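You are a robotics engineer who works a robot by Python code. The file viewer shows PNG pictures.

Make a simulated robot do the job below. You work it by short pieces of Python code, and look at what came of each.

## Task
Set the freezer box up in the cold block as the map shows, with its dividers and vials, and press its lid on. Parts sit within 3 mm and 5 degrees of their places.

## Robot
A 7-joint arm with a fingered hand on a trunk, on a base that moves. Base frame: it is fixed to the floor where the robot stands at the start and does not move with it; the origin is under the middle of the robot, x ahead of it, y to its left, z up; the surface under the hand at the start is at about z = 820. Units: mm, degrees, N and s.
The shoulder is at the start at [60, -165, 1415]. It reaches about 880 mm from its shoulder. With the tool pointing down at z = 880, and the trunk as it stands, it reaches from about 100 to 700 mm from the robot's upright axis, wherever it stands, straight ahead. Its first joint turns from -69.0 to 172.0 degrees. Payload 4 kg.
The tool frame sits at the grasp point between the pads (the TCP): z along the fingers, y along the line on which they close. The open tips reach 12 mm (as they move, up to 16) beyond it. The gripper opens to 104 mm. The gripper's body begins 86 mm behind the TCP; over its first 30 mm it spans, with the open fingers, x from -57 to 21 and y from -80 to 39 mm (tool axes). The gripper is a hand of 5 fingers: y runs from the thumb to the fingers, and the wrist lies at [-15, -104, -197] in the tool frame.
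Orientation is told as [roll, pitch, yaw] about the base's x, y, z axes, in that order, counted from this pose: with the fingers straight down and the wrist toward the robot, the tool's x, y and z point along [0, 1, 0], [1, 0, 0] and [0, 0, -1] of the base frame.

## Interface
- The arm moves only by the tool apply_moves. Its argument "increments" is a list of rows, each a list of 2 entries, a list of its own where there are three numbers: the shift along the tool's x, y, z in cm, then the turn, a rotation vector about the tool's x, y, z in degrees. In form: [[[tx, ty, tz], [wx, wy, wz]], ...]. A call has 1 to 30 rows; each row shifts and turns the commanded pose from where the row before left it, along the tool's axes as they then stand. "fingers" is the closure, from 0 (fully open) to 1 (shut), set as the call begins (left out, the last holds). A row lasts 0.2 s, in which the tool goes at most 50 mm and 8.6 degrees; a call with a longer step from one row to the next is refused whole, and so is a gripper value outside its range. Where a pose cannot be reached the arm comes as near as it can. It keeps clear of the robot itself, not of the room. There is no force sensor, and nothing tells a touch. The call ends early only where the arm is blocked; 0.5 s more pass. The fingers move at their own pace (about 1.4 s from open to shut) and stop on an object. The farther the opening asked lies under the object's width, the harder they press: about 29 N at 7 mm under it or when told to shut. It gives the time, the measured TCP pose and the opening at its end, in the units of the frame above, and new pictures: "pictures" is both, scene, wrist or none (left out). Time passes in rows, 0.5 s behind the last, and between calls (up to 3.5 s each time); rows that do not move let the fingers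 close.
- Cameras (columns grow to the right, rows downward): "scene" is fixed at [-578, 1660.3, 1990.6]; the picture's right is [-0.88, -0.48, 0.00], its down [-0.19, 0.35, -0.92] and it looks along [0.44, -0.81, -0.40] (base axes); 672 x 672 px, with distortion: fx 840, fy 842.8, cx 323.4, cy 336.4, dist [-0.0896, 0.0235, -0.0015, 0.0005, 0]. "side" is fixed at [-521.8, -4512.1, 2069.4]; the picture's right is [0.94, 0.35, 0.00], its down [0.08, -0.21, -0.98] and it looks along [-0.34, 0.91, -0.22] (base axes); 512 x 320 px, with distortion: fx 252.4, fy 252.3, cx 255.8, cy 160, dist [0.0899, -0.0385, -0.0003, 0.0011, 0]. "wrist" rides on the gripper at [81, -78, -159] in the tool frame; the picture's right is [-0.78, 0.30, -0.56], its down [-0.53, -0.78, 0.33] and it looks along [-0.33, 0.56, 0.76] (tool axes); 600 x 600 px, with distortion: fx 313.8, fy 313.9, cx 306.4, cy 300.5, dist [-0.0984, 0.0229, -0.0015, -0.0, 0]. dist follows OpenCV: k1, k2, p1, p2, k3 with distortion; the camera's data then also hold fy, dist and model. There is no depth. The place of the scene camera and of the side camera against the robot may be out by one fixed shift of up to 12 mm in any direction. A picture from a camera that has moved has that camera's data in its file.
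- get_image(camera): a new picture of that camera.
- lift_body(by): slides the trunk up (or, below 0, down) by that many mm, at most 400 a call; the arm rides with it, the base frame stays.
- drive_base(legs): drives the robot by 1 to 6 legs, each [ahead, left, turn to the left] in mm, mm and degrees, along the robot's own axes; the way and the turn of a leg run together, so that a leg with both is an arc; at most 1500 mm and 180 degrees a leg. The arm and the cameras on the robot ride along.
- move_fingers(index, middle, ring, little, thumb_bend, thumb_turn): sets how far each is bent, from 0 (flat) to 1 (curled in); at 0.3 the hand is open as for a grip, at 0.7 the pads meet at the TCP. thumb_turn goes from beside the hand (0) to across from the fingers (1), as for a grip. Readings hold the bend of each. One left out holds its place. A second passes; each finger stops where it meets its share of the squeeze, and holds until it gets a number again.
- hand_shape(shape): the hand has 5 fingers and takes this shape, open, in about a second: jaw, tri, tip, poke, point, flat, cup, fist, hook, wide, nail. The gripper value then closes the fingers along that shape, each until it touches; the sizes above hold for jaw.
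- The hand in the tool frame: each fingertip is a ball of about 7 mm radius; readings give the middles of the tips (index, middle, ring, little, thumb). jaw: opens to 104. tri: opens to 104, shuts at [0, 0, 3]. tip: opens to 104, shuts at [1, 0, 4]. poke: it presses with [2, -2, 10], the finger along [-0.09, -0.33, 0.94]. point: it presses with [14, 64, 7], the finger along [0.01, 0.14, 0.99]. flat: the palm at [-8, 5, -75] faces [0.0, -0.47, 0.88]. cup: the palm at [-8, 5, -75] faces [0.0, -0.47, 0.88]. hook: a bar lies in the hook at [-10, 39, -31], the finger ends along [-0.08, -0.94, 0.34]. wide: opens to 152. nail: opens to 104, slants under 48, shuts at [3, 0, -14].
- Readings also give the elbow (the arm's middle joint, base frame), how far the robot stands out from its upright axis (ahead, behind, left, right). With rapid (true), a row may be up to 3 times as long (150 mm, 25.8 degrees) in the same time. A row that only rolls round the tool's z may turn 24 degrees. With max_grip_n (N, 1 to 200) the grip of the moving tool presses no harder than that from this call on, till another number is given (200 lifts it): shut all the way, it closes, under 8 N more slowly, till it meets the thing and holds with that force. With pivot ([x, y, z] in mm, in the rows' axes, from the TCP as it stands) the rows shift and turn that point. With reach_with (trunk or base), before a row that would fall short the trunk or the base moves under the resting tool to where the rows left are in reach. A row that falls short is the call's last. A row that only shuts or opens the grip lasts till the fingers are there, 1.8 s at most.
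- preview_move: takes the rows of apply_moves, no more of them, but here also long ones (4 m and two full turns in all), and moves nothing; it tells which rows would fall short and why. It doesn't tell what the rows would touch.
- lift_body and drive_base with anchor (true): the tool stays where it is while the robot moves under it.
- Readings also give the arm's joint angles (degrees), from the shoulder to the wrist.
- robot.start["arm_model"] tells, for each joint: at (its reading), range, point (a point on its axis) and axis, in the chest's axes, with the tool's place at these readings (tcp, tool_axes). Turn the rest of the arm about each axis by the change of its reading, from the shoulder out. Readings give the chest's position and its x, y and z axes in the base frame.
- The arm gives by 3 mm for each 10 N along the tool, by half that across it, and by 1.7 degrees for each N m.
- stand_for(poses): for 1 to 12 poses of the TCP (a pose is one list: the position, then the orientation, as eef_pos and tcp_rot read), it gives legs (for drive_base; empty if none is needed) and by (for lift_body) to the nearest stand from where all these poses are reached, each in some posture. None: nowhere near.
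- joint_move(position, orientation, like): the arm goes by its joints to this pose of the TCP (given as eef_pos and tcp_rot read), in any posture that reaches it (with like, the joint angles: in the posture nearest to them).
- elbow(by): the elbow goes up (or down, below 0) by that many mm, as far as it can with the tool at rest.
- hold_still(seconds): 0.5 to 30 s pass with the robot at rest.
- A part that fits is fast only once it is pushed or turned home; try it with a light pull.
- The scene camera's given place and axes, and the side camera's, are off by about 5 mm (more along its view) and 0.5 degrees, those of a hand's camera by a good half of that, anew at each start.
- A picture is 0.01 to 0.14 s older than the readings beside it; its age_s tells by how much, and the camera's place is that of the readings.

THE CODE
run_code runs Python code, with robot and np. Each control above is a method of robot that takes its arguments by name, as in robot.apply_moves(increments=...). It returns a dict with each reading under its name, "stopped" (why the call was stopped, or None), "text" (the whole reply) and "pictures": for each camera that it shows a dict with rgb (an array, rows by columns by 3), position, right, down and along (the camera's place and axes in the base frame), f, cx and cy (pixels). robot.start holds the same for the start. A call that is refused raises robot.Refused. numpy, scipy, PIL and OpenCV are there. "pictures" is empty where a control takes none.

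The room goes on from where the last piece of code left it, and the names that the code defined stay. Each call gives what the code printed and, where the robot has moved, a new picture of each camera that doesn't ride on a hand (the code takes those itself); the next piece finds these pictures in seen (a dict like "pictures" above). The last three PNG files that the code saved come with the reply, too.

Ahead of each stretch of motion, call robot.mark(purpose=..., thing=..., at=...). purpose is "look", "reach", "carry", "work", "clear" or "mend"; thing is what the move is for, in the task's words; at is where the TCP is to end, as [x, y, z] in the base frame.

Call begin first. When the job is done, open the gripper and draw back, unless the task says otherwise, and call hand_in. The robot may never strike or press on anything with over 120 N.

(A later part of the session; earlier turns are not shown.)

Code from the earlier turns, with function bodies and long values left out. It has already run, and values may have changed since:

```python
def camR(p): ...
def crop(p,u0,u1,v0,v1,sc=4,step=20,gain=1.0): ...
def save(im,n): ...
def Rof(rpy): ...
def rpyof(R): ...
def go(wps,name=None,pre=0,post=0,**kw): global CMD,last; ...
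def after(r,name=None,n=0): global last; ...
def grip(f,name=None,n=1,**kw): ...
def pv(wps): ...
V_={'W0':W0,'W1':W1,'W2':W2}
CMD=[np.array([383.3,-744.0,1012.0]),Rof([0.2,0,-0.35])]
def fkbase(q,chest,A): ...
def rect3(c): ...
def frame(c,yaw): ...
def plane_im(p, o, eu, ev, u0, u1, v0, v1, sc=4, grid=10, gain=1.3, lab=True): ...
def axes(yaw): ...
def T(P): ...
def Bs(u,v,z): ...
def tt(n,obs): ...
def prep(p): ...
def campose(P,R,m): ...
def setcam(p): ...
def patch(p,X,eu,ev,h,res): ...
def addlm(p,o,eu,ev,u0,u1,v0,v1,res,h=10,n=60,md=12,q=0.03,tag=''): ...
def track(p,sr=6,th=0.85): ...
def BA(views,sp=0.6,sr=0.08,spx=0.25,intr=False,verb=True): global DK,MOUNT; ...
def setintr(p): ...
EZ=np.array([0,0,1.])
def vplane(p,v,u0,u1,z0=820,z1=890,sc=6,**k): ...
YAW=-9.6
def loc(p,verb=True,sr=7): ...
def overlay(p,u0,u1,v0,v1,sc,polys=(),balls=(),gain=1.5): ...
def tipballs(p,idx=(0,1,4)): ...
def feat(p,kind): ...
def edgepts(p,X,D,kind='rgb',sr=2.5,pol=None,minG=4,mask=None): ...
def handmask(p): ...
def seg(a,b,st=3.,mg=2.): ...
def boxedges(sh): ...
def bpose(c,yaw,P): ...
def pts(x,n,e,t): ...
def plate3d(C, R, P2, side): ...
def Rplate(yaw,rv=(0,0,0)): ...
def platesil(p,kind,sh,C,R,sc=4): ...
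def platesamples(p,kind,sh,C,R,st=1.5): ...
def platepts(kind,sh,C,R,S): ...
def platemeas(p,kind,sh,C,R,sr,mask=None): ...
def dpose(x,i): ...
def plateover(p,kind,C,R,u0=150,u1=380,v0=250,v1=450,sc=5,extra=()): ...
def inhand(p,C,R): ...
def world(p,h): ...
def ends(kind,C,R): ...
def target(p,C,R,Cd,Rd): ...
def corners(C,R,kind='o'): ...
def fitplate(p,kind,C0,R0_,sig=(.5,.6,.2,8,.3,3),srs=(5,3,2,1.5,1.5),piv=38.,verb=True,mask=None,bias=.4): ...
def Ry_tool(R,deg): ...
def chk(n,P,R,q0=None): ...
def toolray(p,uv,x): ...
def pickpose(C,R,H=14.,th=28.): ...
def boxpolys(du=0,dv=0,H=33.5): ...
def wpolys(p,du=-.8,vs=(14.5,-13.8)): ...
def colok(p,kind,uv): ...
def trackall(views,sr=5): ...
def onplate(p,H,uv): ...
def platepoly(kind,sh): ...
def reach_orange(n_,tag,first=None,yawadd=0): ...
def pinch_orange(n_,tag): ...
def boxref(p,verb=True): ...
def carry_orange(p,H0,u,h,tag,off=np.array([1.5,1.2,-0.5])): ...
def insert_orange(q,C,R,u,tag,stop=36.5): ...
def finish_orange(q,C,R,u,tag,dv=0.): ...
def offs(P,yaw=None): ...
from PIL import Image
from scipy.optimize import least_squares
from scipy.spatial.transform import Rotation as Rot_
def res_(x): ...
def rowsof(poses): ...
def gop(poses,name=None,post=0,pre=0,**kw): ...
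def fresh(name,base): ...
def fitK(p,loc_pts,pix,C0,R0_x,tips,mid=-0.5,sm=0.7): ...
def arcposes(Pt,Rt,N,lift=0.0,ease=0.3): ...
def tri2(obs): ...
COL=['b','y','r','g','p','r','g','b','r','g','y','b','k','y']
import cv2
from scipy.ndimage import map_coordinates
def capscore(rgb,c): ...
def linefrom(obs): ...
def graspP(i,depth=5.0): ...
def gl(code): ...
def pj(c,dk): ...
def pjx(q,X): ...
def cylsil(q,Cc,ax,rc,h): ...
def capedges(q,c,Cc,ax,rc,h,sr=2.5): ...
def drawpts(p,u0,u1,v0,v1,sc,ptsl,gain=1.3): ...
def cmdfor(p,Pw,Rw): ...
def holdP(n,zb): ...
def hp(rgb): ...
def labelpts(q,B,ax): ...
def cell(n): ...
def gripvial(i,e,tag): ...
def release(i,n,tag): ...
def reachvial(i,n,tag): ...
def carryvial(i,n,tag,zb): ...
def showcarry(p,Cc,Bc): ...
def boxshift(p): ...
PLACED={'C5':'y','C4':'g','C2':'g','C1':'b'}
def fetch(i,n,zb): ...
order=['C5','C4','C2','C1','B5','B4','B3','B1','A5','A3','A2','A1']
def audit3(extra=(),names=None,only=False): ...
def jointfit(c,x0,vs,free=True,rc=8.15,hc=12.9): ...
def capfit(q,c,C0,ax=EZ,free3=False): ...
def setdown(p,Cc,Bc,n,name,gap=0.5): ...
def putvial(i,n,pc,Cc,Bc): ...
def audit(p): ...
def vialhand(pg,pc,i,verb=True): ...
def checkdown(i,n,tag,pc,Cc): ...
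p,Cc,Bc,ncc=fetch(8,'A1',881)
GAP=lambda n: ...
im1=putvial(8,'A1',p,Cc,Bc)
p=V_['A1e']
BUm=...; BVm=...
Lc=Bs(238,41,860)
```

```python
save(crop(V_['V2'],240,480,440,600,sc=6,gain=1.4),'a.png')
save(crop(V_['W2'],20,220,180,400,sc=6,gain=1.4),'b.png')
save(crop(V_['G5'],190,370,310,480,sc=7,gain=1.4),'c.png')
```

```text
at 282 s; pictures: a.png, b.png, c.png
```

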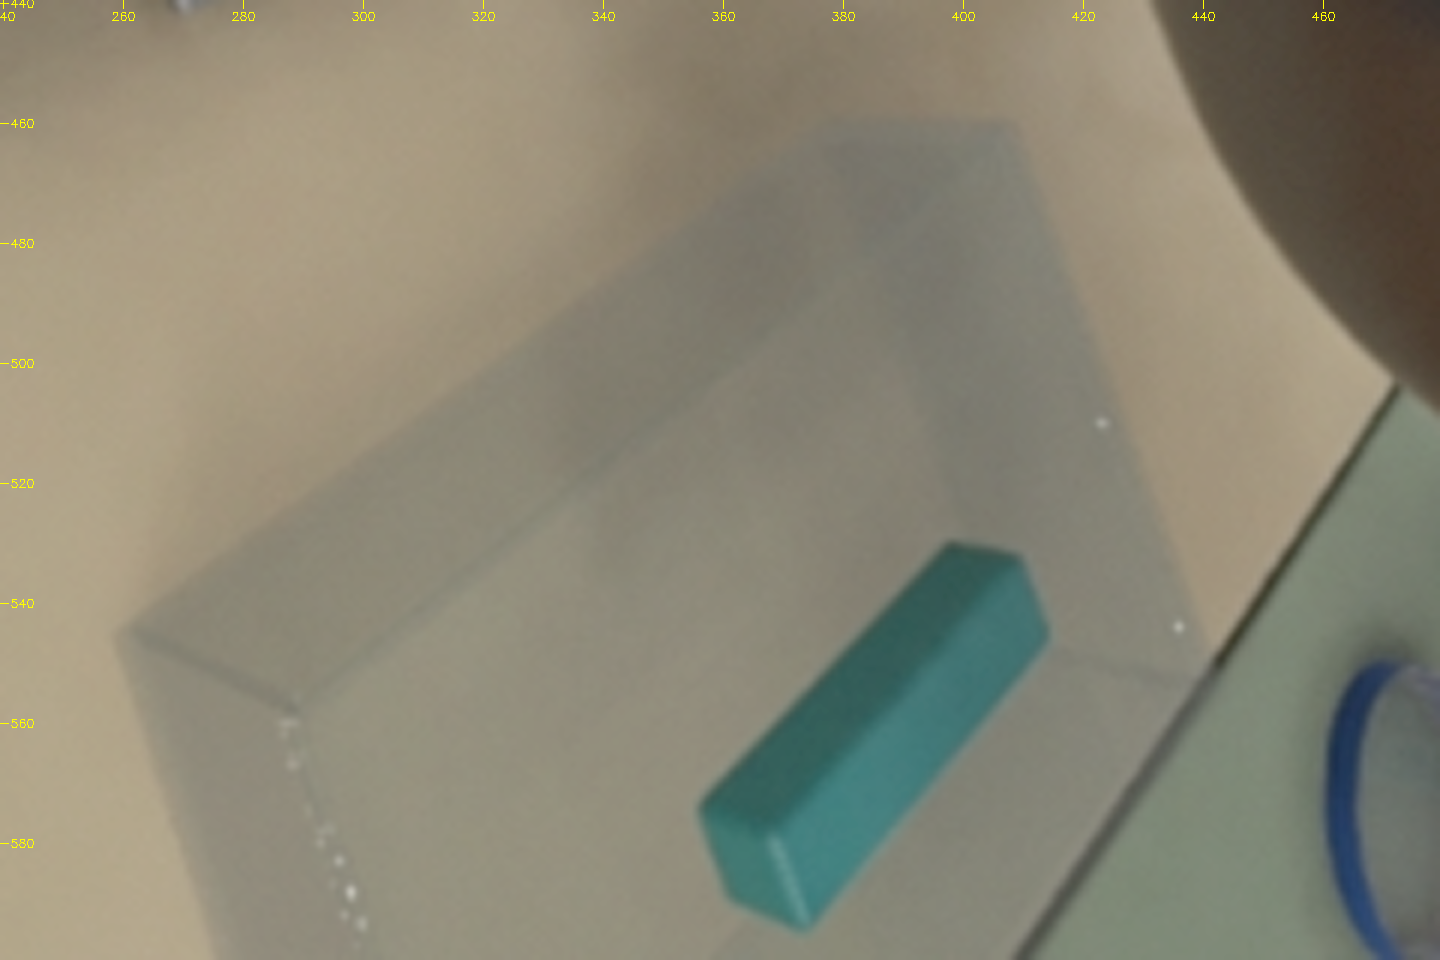

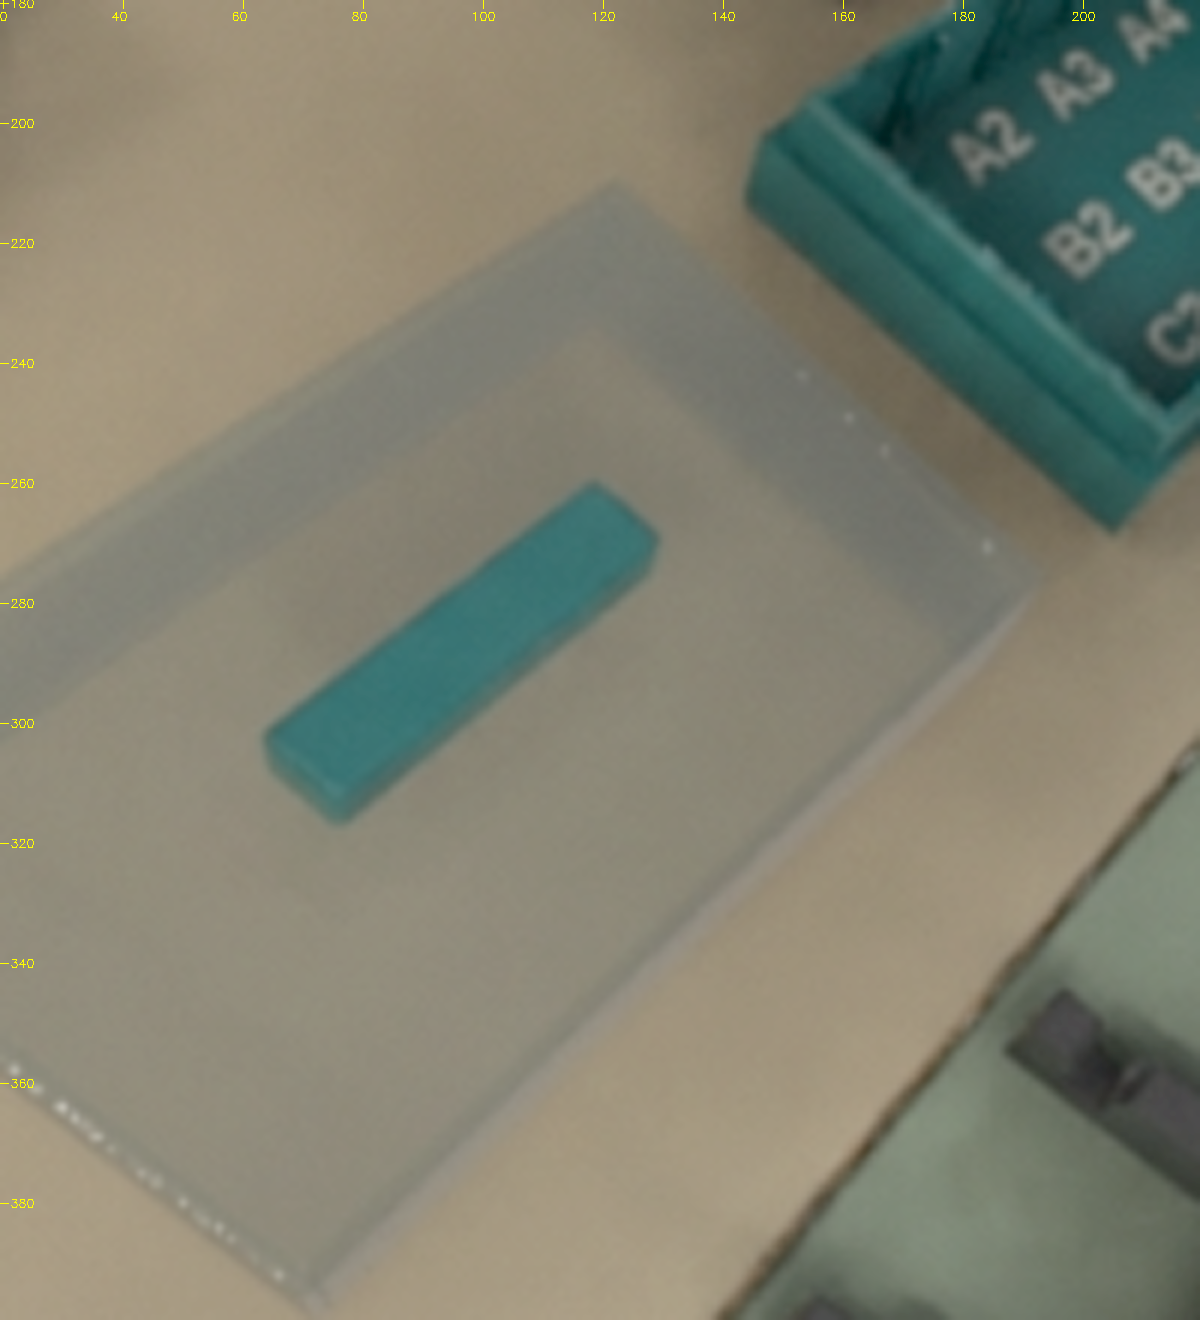

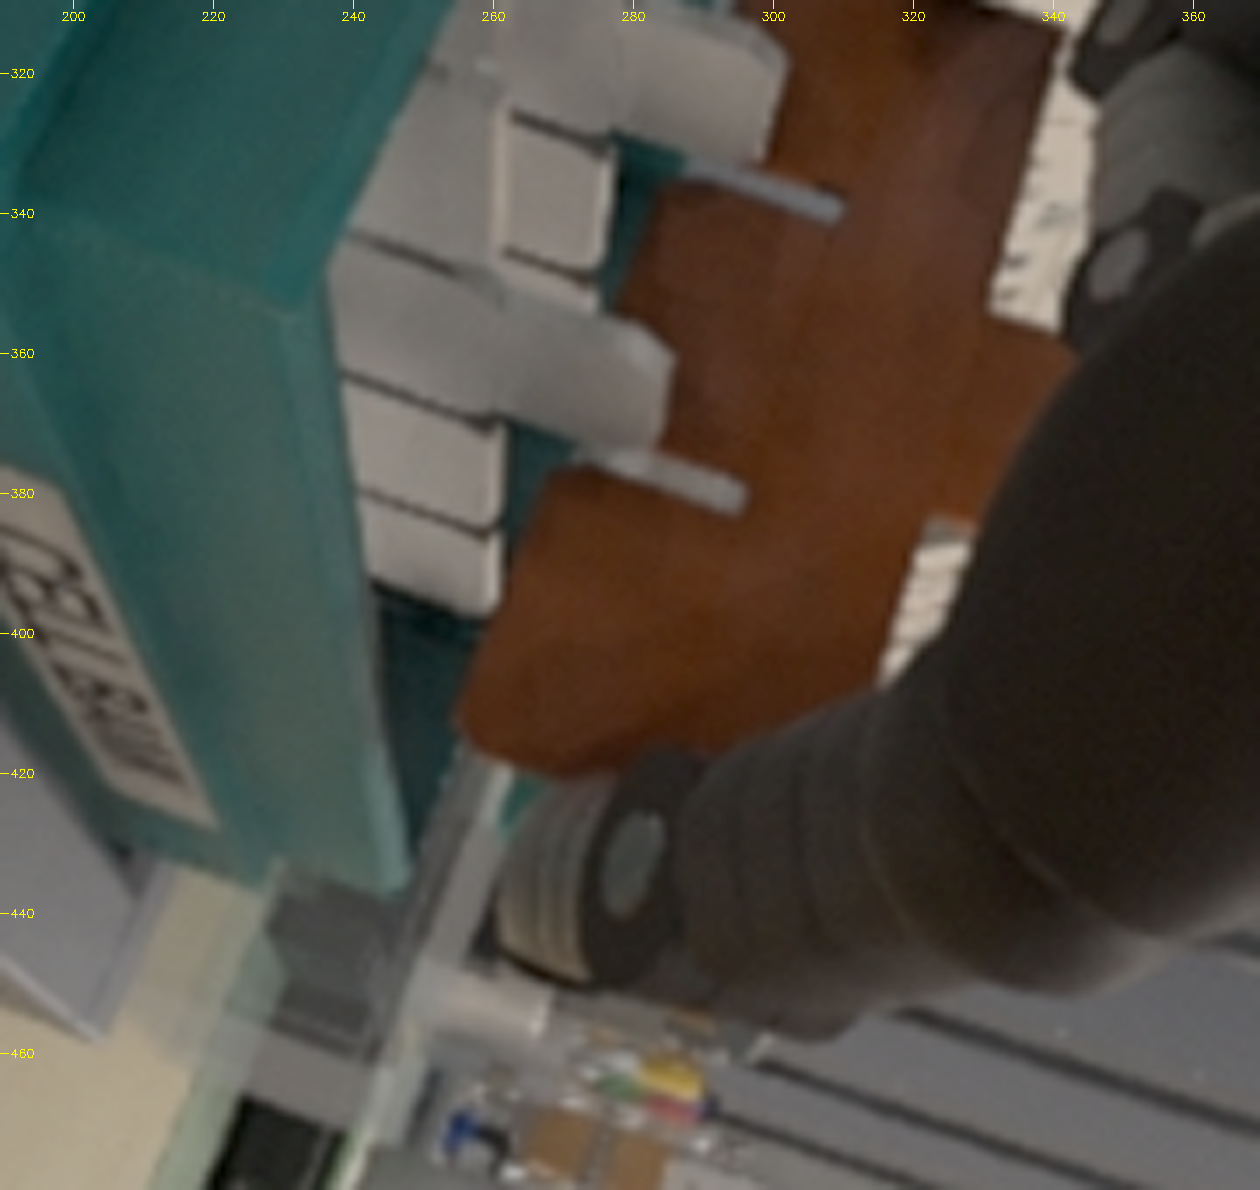

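```python
def lidpt(x,a,b,c):
    # a: along length (-1 near,+1 far), b: across (-1 left,+1 right), c: 0 lid foot,1 lid top,2 handle foot,3 handle top
    u,v,yaw,L,W,z0,z1,hl,hw,z2=x
    ca,sa=np.cos(np.radians(yaw)),np.sin(np.radians(yaw))
    l,w=((L,W) if c<2 else (hl,hw)); z=[z0,z1,z1,z2][c]
    A_=a*l/2; B_=b*w/2
    return Bs(u+B_*ca-A_*sa, v+B_*sa+A_*ca, z)
obsL=[('V2',(-1,-1,2),(356,574)),('V2',(1,-1,2),(397.7,529.7)),('V2',(1,-1,3),(409.7,532)),('V2',(1,1,3),(414.5,545)),('V2',(-1,1,3),(374,595)),('V2',(-1,1,2),(361,589.5)),('V2',(-1,-1,3),(368,578)),
('W2',(1,-1,3),(118.5,259.7)),('W2',(1,1,3),(129.7,269)),('W2',(-1,-1,3),(63.3,302.7)),('W2',(-1,1,3),(75.7,312)),('W2',(-1,1,2),(76,317.3)),('W2',(1,1,2),(127.5,275.5)),
('V2',(-1,-1,0),(258.3,545.3)),('V2',(-1,-1,1),(287.5,558.5)),('V2',(1,-1,0),(376,460)),('V2',(1,-1,1),(409,459.5)),('V2',(1,1,1),(442,552)),
('W2',(1,-1,1),(122.3,209)),('W2',(1,1,1),(192.3,275.5)),('W2',(-1,1,1),(71.5,399))]
s=least_squares(lambda x:np.concatenate([pjx(V_[k],lidpt(x,*abc))[0]-uv for k,abc,uv in obsL]),[238,41,0,153,96,821.5,865,60,12,880],loss='soft_l1',f_scale=0.7)
XL=s.x; print(np.round(XL,2),np.round(np.abs(s.fun).max(),1),np.round(np.median(np.abs(s.fun)),2))
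def lidedges(x):
    E=[]
    for c0,c1 in ((0,1),(2,3)):
        cs=[(-1,-1),(1,-1),(1,1),(-1,1)]
        for j in range(4):
            a,b=cs[j],cs[(j+1)%4]
            E+=[(lidpt(x,*a,c0),lidpt(x,*b,c0)),(lidpt(x,*a,c1),lidpt(x,*b,c1)),(lidpt(x,*a,c0),lidpt(x,*a,c1))]
    return E
def edgedots(q,E,step=4.0):
    P_=np.vstack([np.linspace(a,b,max(3,int(np.linalg.norm(a-b)/step))) for a,b in E])
    c=(P_-q['position'])@camR(q).T; ok=(c[:,2]>30)&(np.hypot(c[:,0],c[:,1])/np.maximum(c[:,2],1)<1.6)
    return pjx(q,P_[ok])
save(drawpts(V_['B5c'],200,450,440,600,6,[(edgedots(V_['B5c'],lidedges(XL)),(255,0,255))]),'a.png')
save(drawpts(V_['B0'],0,200,130,360,6,[(edgedots(V_['B0'],lidedges(XL)),(255,0,255))]),'b.png')
save(drawpts(V_['W1'],0,220,220,420,6,[(edgedots(V_['W1'],lidedges(XL)),(255,0,255))]),'c.png')
```

```text
[237.76  23.84  -1.91 154.88  97.76 819.97 864.7   58.26  12.24 878.83] 3.7 0.33
at 282 s; pictures: a.png, b.png, c.png
```

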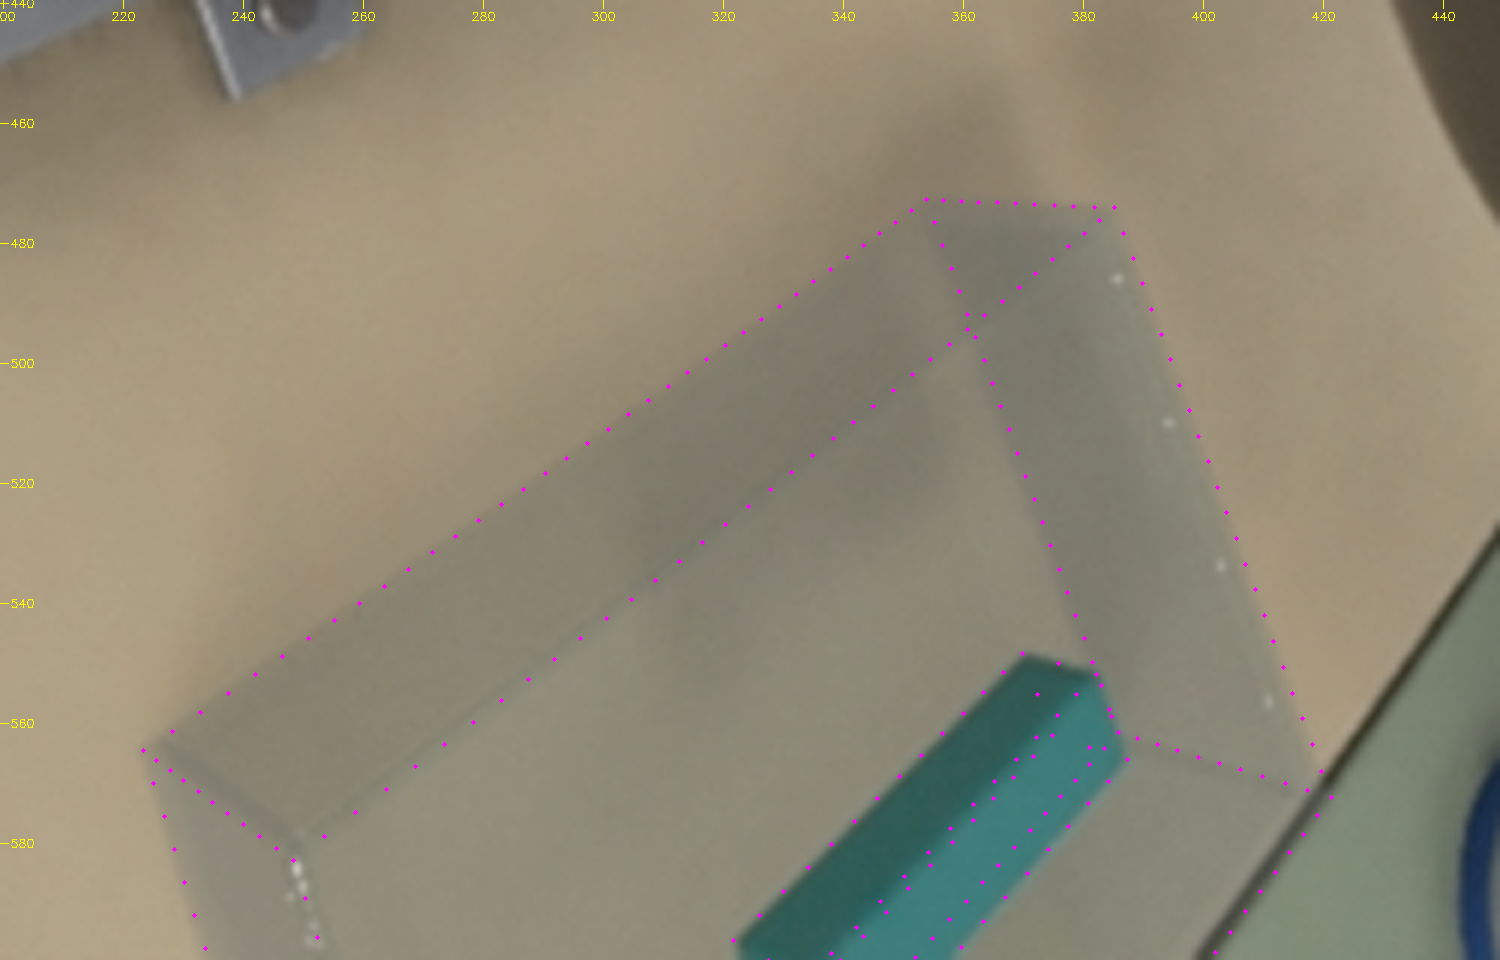

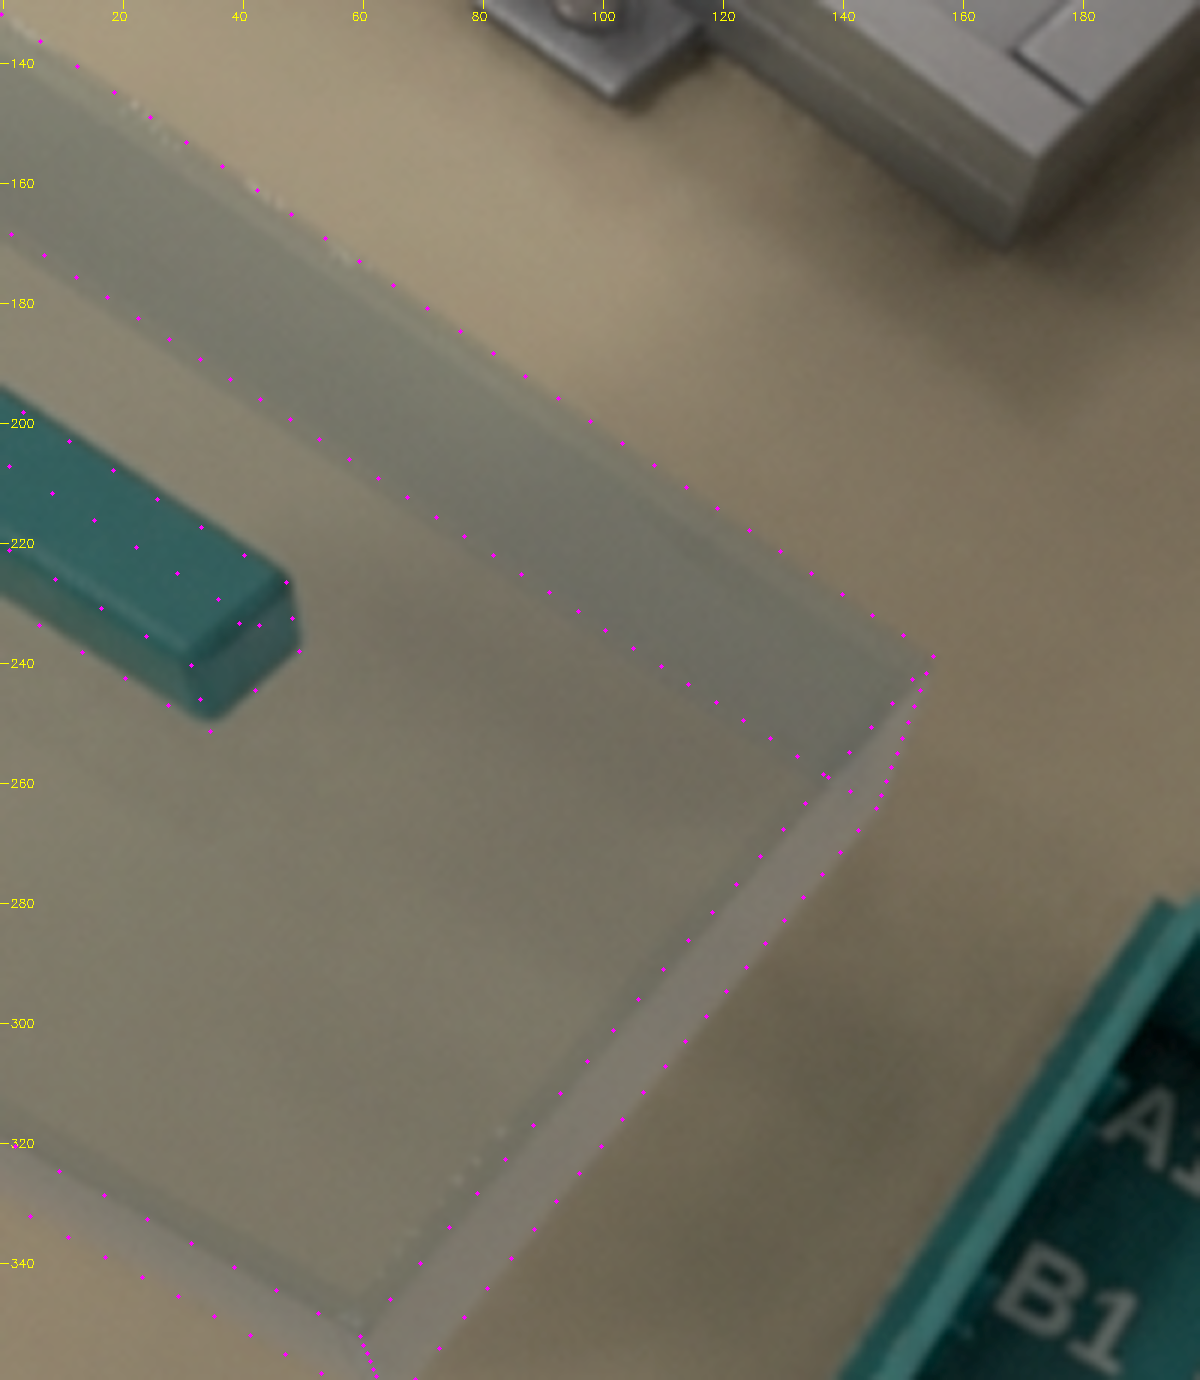

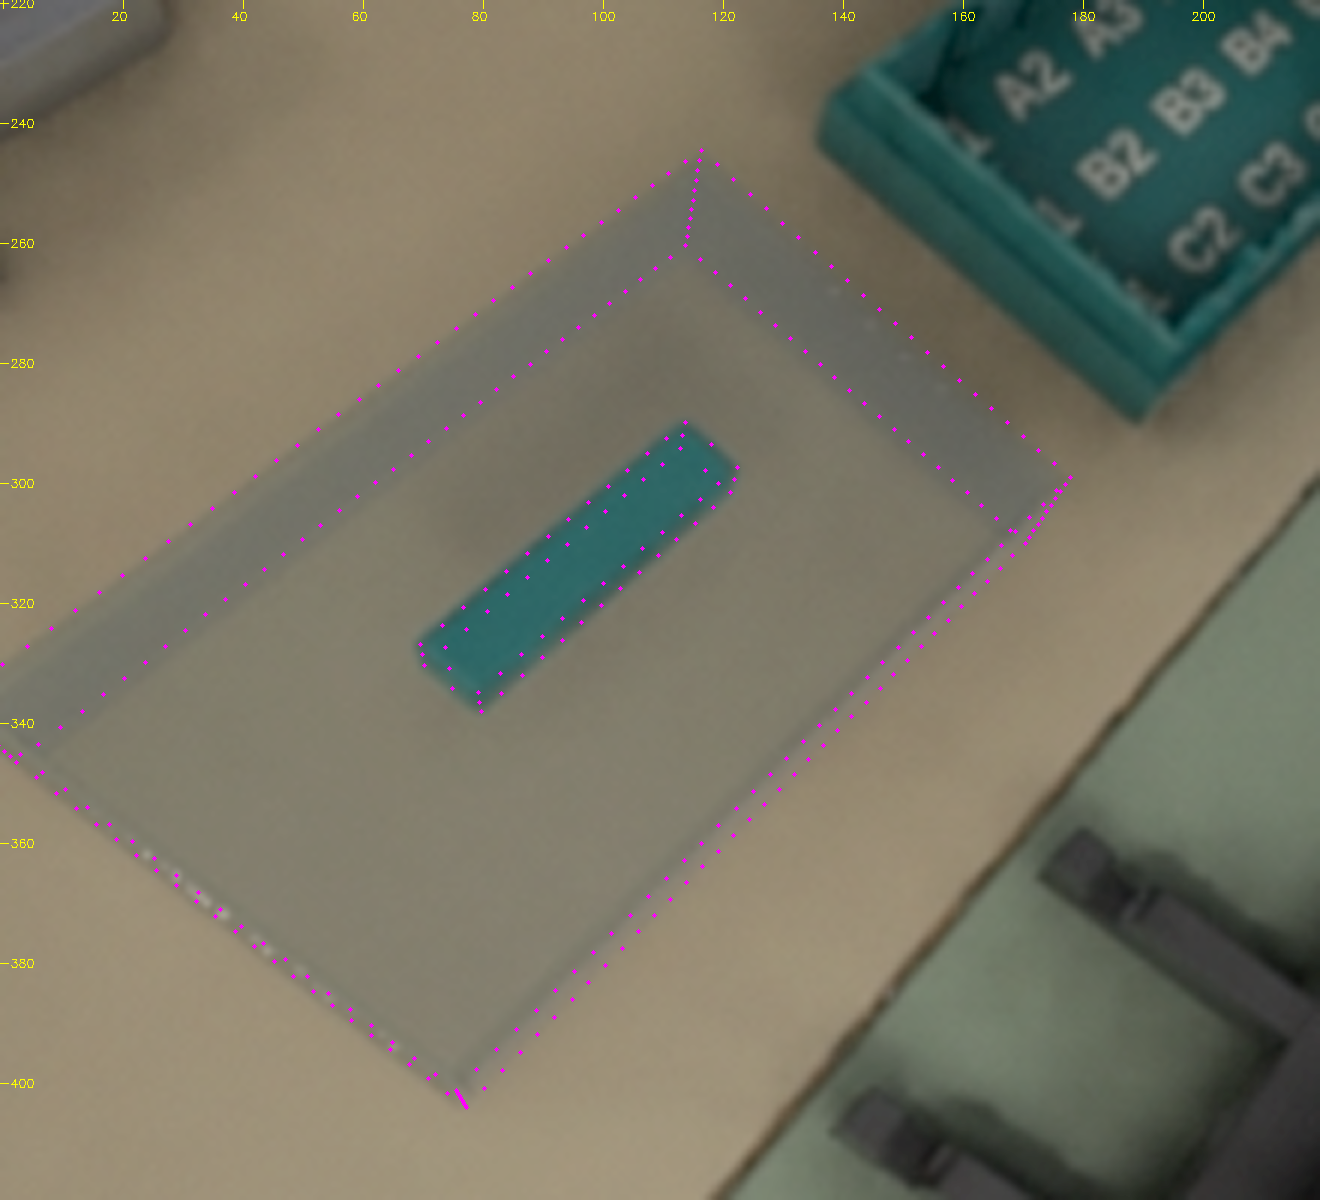

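```python
RL=Rof([0,-3.0,YAW+90+XL[2]])
LH=np.array([0.0,-0.3,3.3])   # handle axis at fingertip height, tool frame
Pg=Bs(XL[0],XL[1],XL[6]+7.2)-RL@LH
P0=CMD[0].copy(); R_=CMD[1].copy(); offL=np.array([1.3,1.6,0.2])
Pc=Pg-offL+EZ*5
wps=[(np.r_[P0[:2],926],R_,120,12),(np.r_[Pc[:2],922],RL,240,18),(Pc,RL,80,0)]
pv(wps)
robot.mark(purpose='reach',thing='lid',at=[float(x) for x in Pg])
go(wps,'L0')
p=V_['L0']; loc(p)
Image.fromarray(p['rgb']).resize((1200,1200),Image.LANCZOS).save('w.png')
save(drawpts(p,120,440,200,520,4,[(edgedots(p,lidedges(XL)),(255,0,255))]),'c.png')
print(last['fingertips'])
```

```text
14 every row is in reach
fingertips at the last pose, as now bent (base frame): [[402.0, -583.0, 878.0], [420.0, -586.0, 878.0], [429.0, -617.0, 937.0], [440.0, -621.0, 944.0], [403.0, -621.0, 877.0]]
L0 rows 14 t 285.3 stop None cmd [ 406.18 -603.88  880.01] meas-cmd [-0.58  2.08  1.69] [-0.02 -0.1   0.31] grip 21.8
   !! ["joints allow a turn about the tool's z of: [30.0, -210.0]"]
  loc L0 114 med 0.07 d [ 0.8   0.38 -0.62  0.   -0.05 -0.12] sd [0.22 0.15 0.19] TCP [237.81  23.64 880.41] [-0.13 -3.03 78.57] off [1.07 1.46 0.4 ]
[[9.6, 18.7, 3.3], [-9.3, 19.0, 5.0], [-25.1, -6.8, -54.6], [-35.9, -7.2, -62.6], [0.3, -19.2, 3.5]]
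at 285 s; pictures: scene, side, w.png, c.png
```

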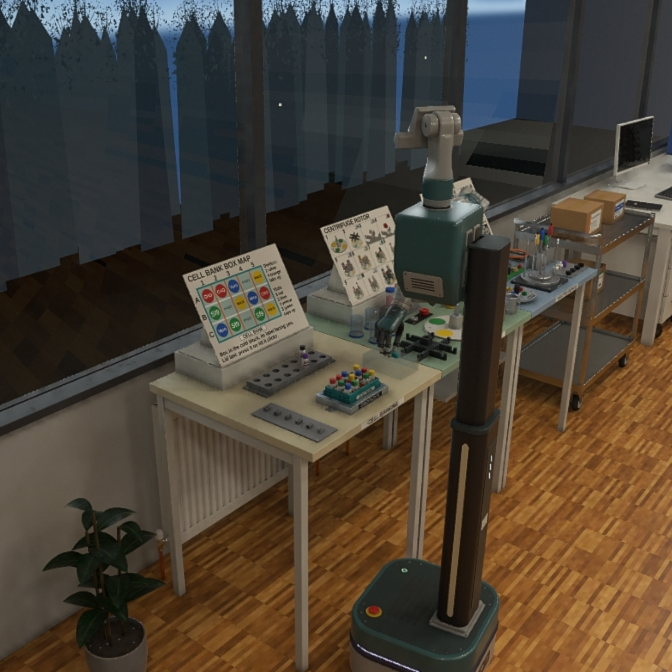

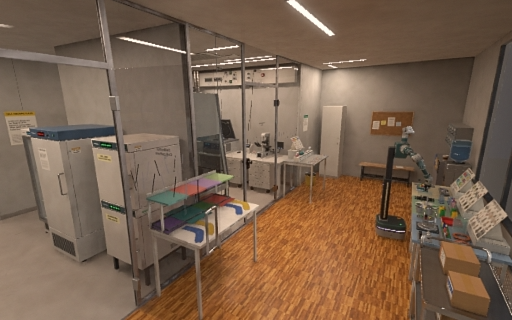

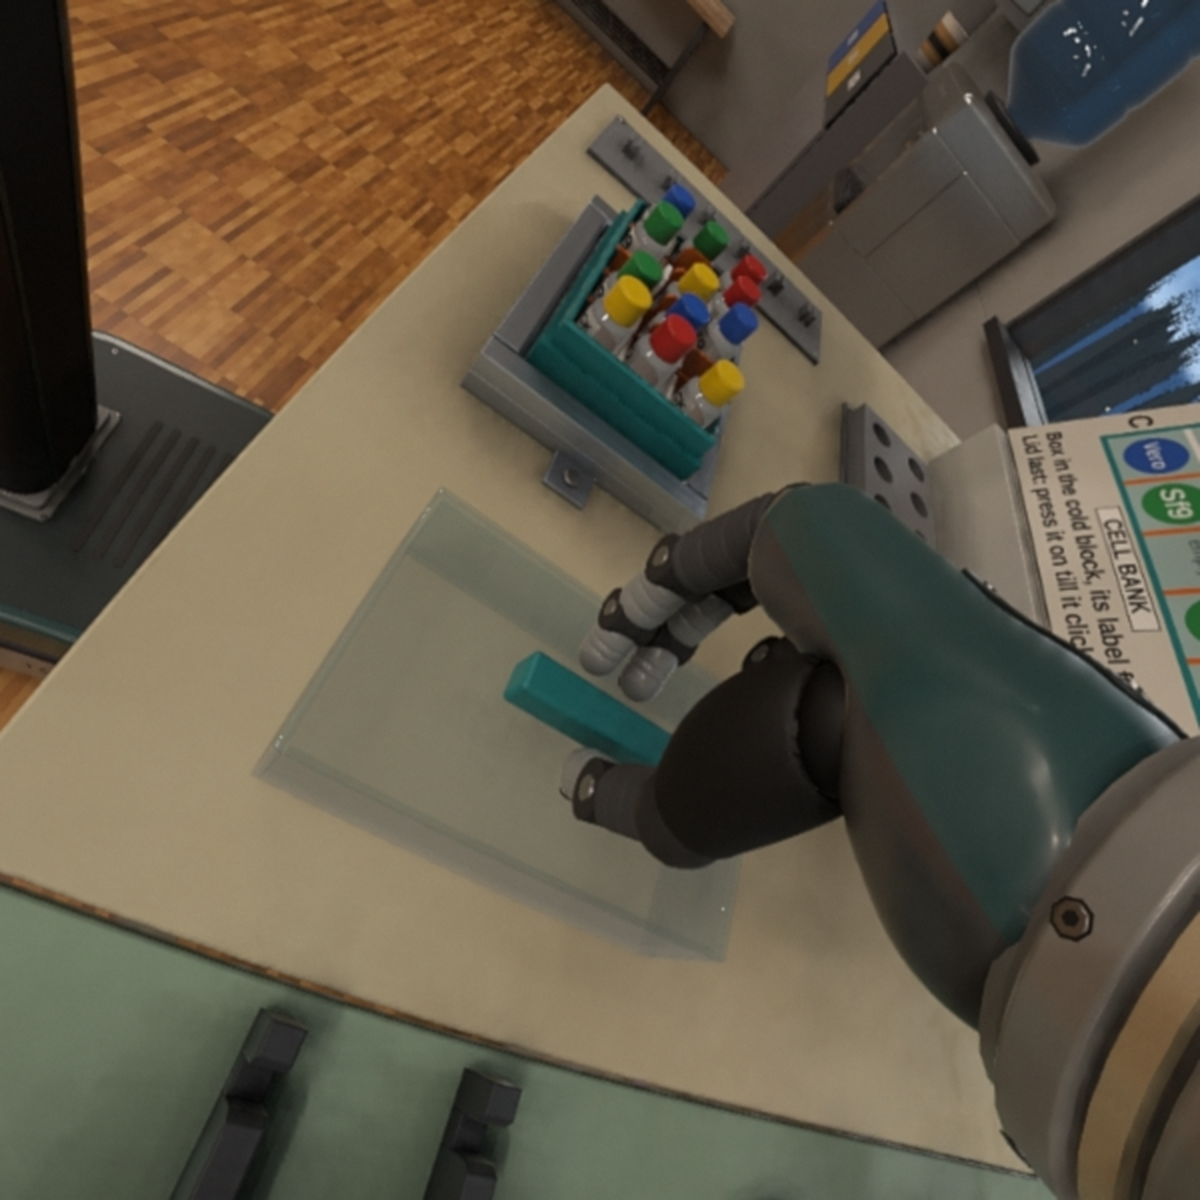

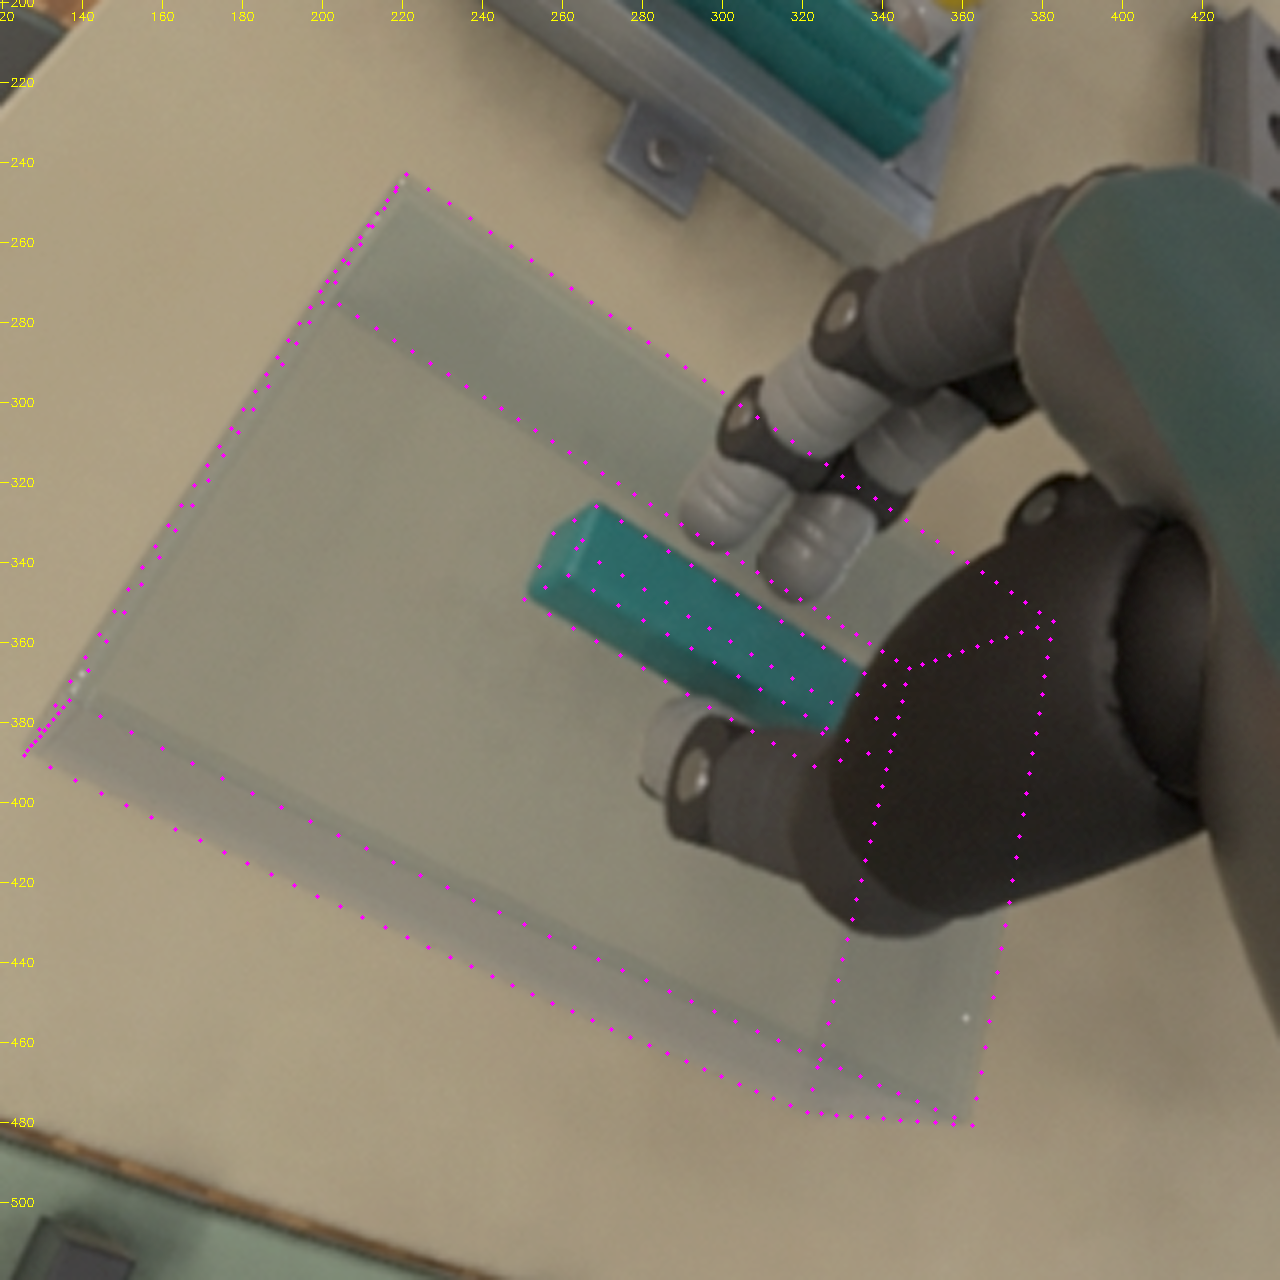

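```python
def boxsil(q,C,R,half,step=3.0,trim=2.0):
    # silhouette edges of a box (centre C, axes R, half sizes): local points, local tangents
    o=(np.array(q['position'])-C)@R; P_=[];Tn=[]
    for ax in range(3):
        a,b=[k for k in range(3) if k!=ax]
        for sa in (-1,1):
            for sb in (-1,1):
                va=sa*o[a]>half[a]; vb=sb*o[b]>half[b]
                if va!=vb:
                    n=max(2,int((2*half[ax]-2*trim)/step))
                    for t in np.linspace(-1+trim/half[ax],1-trim/half[ax],n):
                        x=np.zeros(3); x[ax]=t; x[a]=sa; x[b]=sb; P_.append(x); Tn.append(np.eye(3)[ax])
    return np.array(P_),np.array(Tn)
def silobs(q,C,R,half,S,thr,sr,step,maskf=None):
    U,Tn=boxsil(q,C,R,half,step); X=C+(U*half)@R.T
    c=(X-q['position'])@camR(q).T; ok=(c[:,2]>30)&(np.hypot(c[:,0],c[:,1])/np.maximum(c[:,2],1)<1.5)
    U,Tn,X=U[ok],Tn[ok],X[ok]
    if not len(U): return None
    uv=pjx(q,X); t=pjx(q,X+0.1*Tn@R.T)-uv; t/=np.linalg.norm(t,axis=1)[:,None]; n=np.c_[t[:,1],-t[:,0]]
    c0=pjx(q,C+(X-C)*0.97); n*=np.sign(((uv-c0)*n).sum(1))[:,None]
    ts=np.arange(-sr-2,sr+2.01,0.25); o=[]
    br=q['rgb'].astype(float).mean(2)
    for j in range(len(uv)):
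        if not(8<uv[j,0]<592 and 8<uv[j,1]<592): continue
        if maskf is not None and not maskf(uv[j]): continue
        pr=np.mean([map_coordinates(S,(uv[j]+np.outer(ts,n[j])+k*t[j])[:,::-1].T,order=1) for k in (-1.5,-.5,.5,1.5)],0)
        if pr[:4].mean()-pr[-4:].mean()<thr: continue
        g=-np.gradient(pr); i=np.argmax(g[4:-4])+4
        w=np.clip(g[max(i-6,0):i+7]-0.3*g[i],0,None); tt_=(w*ts[max(i-6,0):i+7]).sum()/w.sum()
        o.append((U[j],uv[j]+tt_*n[j],n[j]))
    if not o: return None
    return [np.array(z) for z in zip(*o)]
def lidS(q):
    f=q['rgb'].astype(np.float32); s=f.sum(2)+30
    return cv2.GaussianBlur((f[...,2]+f[...,1]-2*f[...,0])/s,(0,0),0.6)
HANDM=np.zeros((600,600),np.uint8)
cv2.fillPoly(HANDM,[np.array([(284,335),(295,300),(320,268),(385,237),(430,237),(600,360),(600,600),(505,600),(488,520),(420,412),(345,440),(318,425),(277,402),(277,372),(300,367),(325,375),(335,360),(315,356)],np.int32)],1)
nohand=lambda uv: HANDM[int(uv[1]),int(uv[0])]==0
def lidboxes(C,R,dims):
    L,W,H,hl,hw,hh=dims   # C: middle of the lid's foot plane, R: x along the length, z up
    return [(C+R[:,2]*H/2,np.array([L,W,H])/2),(C+R[:,2]*(H+hh/2),np.array([hl,hw,hh])/2)]
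def lidR(yaw): return Rot_.from_euler('z',yaw,degrees=True).as_matrix()
lv=['L0','V2','V3','C5e','C4c','B5c','B5d','A5c','W1','W2','B0','B1']
x=np.r_[XL[0],XL[1],XL[5],XL[2],XL[3],XL[4],XL[6]-XL[5],XL[7],XL[8],XL[9]-XL[6]]
for sr in (3,2,1.5):
    C=Bs(*x[:3]); R=lidR(YAW+x[3]); OB=[]
    for k in lv:
        S=lidS(V_[k])
        for bi,(Cb,hf) in enumerate(lidboxes(C,R,x[4:])):
            o=silobs(V_[k],Cb,R,hf,S,[0.02,0.12][bi],sr,[4.0,2.0][bi],nohand)
            if o: OB.append((k,bi,o))
    def f(x):
        R=lidR(YAW+x[3]); bx=lidboxes(Bs(*x[:3]),R,x[4:])
        return np.concatenate([((pjx(V_[k],bx[bi][0]+(U*bx[bi][1])@R.T)-m)*n).sum(1) for k,bi,(U,m,n) in OB])
    s=least_squares(f,x,loss='cauchy',f_scale=0.4); x=s.x
    print(np.round(x,2),len(s.fun),round(float(np.median(np.abs(s.fun))),2))
XL2=x.copy(); j=0
for k,bi,(U,m,n) in OB:
    e=s.fun[j:j+len(U)]; j+=len(U); print(k,bi,len(U),round(float(np.median(e)),2),round(float(np.median(np.abs(e))),2),end=' | ')
```

```text
[237.74  23.83 820.11  -1.97 154.43  96.85  44.58  58.39  10.65  15.05] 1522 0.33
[237.74  23.88 820.2   -1.98 154.53  96.91  44.36  58.84  10.41  15.32] 1510 0.31
[237.74  23.87 820.19  -1.98 154.5   96.91  44.37  58.79  10.42  15.31] 1509 0.3
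L0 0 104 -0.11 0.29 | L0 1 33 -0.61 0.61 | V2 0 78 0.21 0.44 | V2 1 67 0.15 0.21 | V3 0 75 0.2 0.34 | V3 1 53 0.43 0.43 | C5e 0 74 0.03 0.46 | C5e 1 53 0.28 0.31 | C4c 0 70 0.25 0.41 | C4c 1 34 0.29 0.29 | B5c 0 74 0.1 0.29 | B5c 1 47 -0.06 0.08 | B5d 0 70 0.18 0.37 | B5d 1 28 0.29 0.33 | A5c 0 69 0.23 0.28 | A5c 1 18 0.41 0.41 | W1 0 124 0.18 0.2 | W1 1 70 0.01 0.35 | W2 0 115 0.1 0.2 | W2 1 70 -0.63 0.66 | B0 0 70 -0.53 0.53 | B0 1 27 -1.28 1.37 | B1 0 66 -0.7 0.7 | B1 1 20 -1.74 1.97 |
at 285 s; pictures: none, as the robot has not moved
```

```python
LD=np.array([154.5,96.9,44.35,58.5,11.5,14.5])
CL0=Bs(*XL2[:3]); RL0=lidR(YAW+XL2[3])
RL=Rof([0,-3.0,YAW+90+XL2[3]])
Pg=CL0+EZ*(LD[2]+7.3)-RL@LH
Pc,Rc_=cmdfor(p,Pg,RL); print(Pc-CMD[0])
gop([(Pc,Rc_)],'L1',post=3,fingers=0.97,max_grip_n=12)
p=V_['L1']; loc(p); print(last['fingertips'],last['grip_width'])
def fitlid(q,C,R,sig=(3,3,3,3,3,3),srs=(3,2,1.5),usehandle=True,maskf=nohand,thr=0.02):
    S=lidS(q); x=np.zeros(6); piv=C+R[:,2]*(LD[2]+7)
    def pose(x):
        dR=Rot_.from_rotvec(R@x[3:],degrees=True).as_matrix(); return piv+R@x[:3]+dR@(C-piv),dR@R
    for sr in srs:
        Cc,Rc=pose(x); OB=[]
        for bi,(Cb,hf) in enumerate(lidboxes(Cc,Rc,LD)):
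            if bi==1 and not usehandle: continue
            o=silobs(q,Cb,Rc,hf,S,[thr,0.12][bi],sr,[3.0,2.0][bi],maskf)
            if o: OB.append((bi,o))
        def f(x):
            Cc,Rc=pose(x); bx=lidboxes(Cc,Rc,LD)
            return np.concatenate([((pjx(q,bx[bi][0]+(U*bx[bi][1])@Rc.T)-m)*n).sum(1) for bi,(U,m,n) in OB]+[0.4*x/np.array(sig)])
        s=least_squares(f,x,loss='cauchy',f_scale=0.5); x=s.x
    sd=np.sqrt(np.diag(np.linalg.inv(s.jac.T@s.jac)))*0.4
    print(' lid n',[len(o[0]) for _,o in OB],'med',round(float(np.median(np.abs(s.fun))),2),'d',np.round(x,2),'sd',np.round(sd,2))
    return (*pose(x),np.vstack([o[1] for _,o in OB]))
def lidE(C,R):
    E=[]
    for Cb,hf in lidboxes(C,R,LD):
        cs=[(-1,-1),(1,-1),(1,1),(-1,1)]
        g=lambda a,b,c:Cb+R@(np.array([a,b,c])*hf)
        for j in range(4):
            a,b=cs[j],cs[(j+1)%4]; E+=[(g(*a,-1),g(*b,-1)),(g(*a,1),g(*b,1)),(g(*a,-1),g(*a,1))]
    return E
C_0,R_0,_=fitlid(V_['L0'],CL0,RL0)
C1,R1,m=fitlid(p,CL0,RL0)
print(T(C1),rpyof(R1) if False else Rot_.from_matrix(RL0.T@R1).as_rotvec(degrees=True))
save(drawpts(p,110,430,190,510,4,[(edgedots(p,lidE(CL0,RL0)),(255,0,255)),(m,(0,255,255))]),'c.png')
```

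```text
[ 0.26  0.16 -5.26]
L1 rows 0 t 286.5 stop None cmd [ 406.44 -603.72  874.75] meas-cmd [0.06 0.62 4.65] [-0.31 -0.17  0.25] grip 10.0
   !! ["joints allow a turn about the tool's z of: [30.0, -210.0]"]
  loc L1 112 med 0.07 d [ 0.14  0.57 -0.64  0.01 -0.06 -0.06] sd [0.24 0.16 0.19] TCP [237.94  24.26 877.74] [-0.17 -2.78 78.59] off [1.41 1.07 2.99]
[[8.6, 12.0, 3.9], [-8.8, 11.7, 4.1], [-26.0, -7.3, -58.6], [-36.1, -8.4, -64.7], [0.2, -12.8, 3.3]] 10.0
 lid n [137, 31] med 0.18 d [-0.17  0.7  -0.51 -0.8   0.05 -0.26] sd [0.12 0.11 0.16 0.12 0.13 0.05]
 lid n [137, 29] med 0.21 d [-0.02  0.23 -0.34 -0.82  0.1  -0.42] sd [0.12 0.11 0.16 0.13 0.13 0.05]
[238.24  23.73 819.85] [-0.82  0.1  -0.42]
at 286 s; pictures: scene, side, c.png
```

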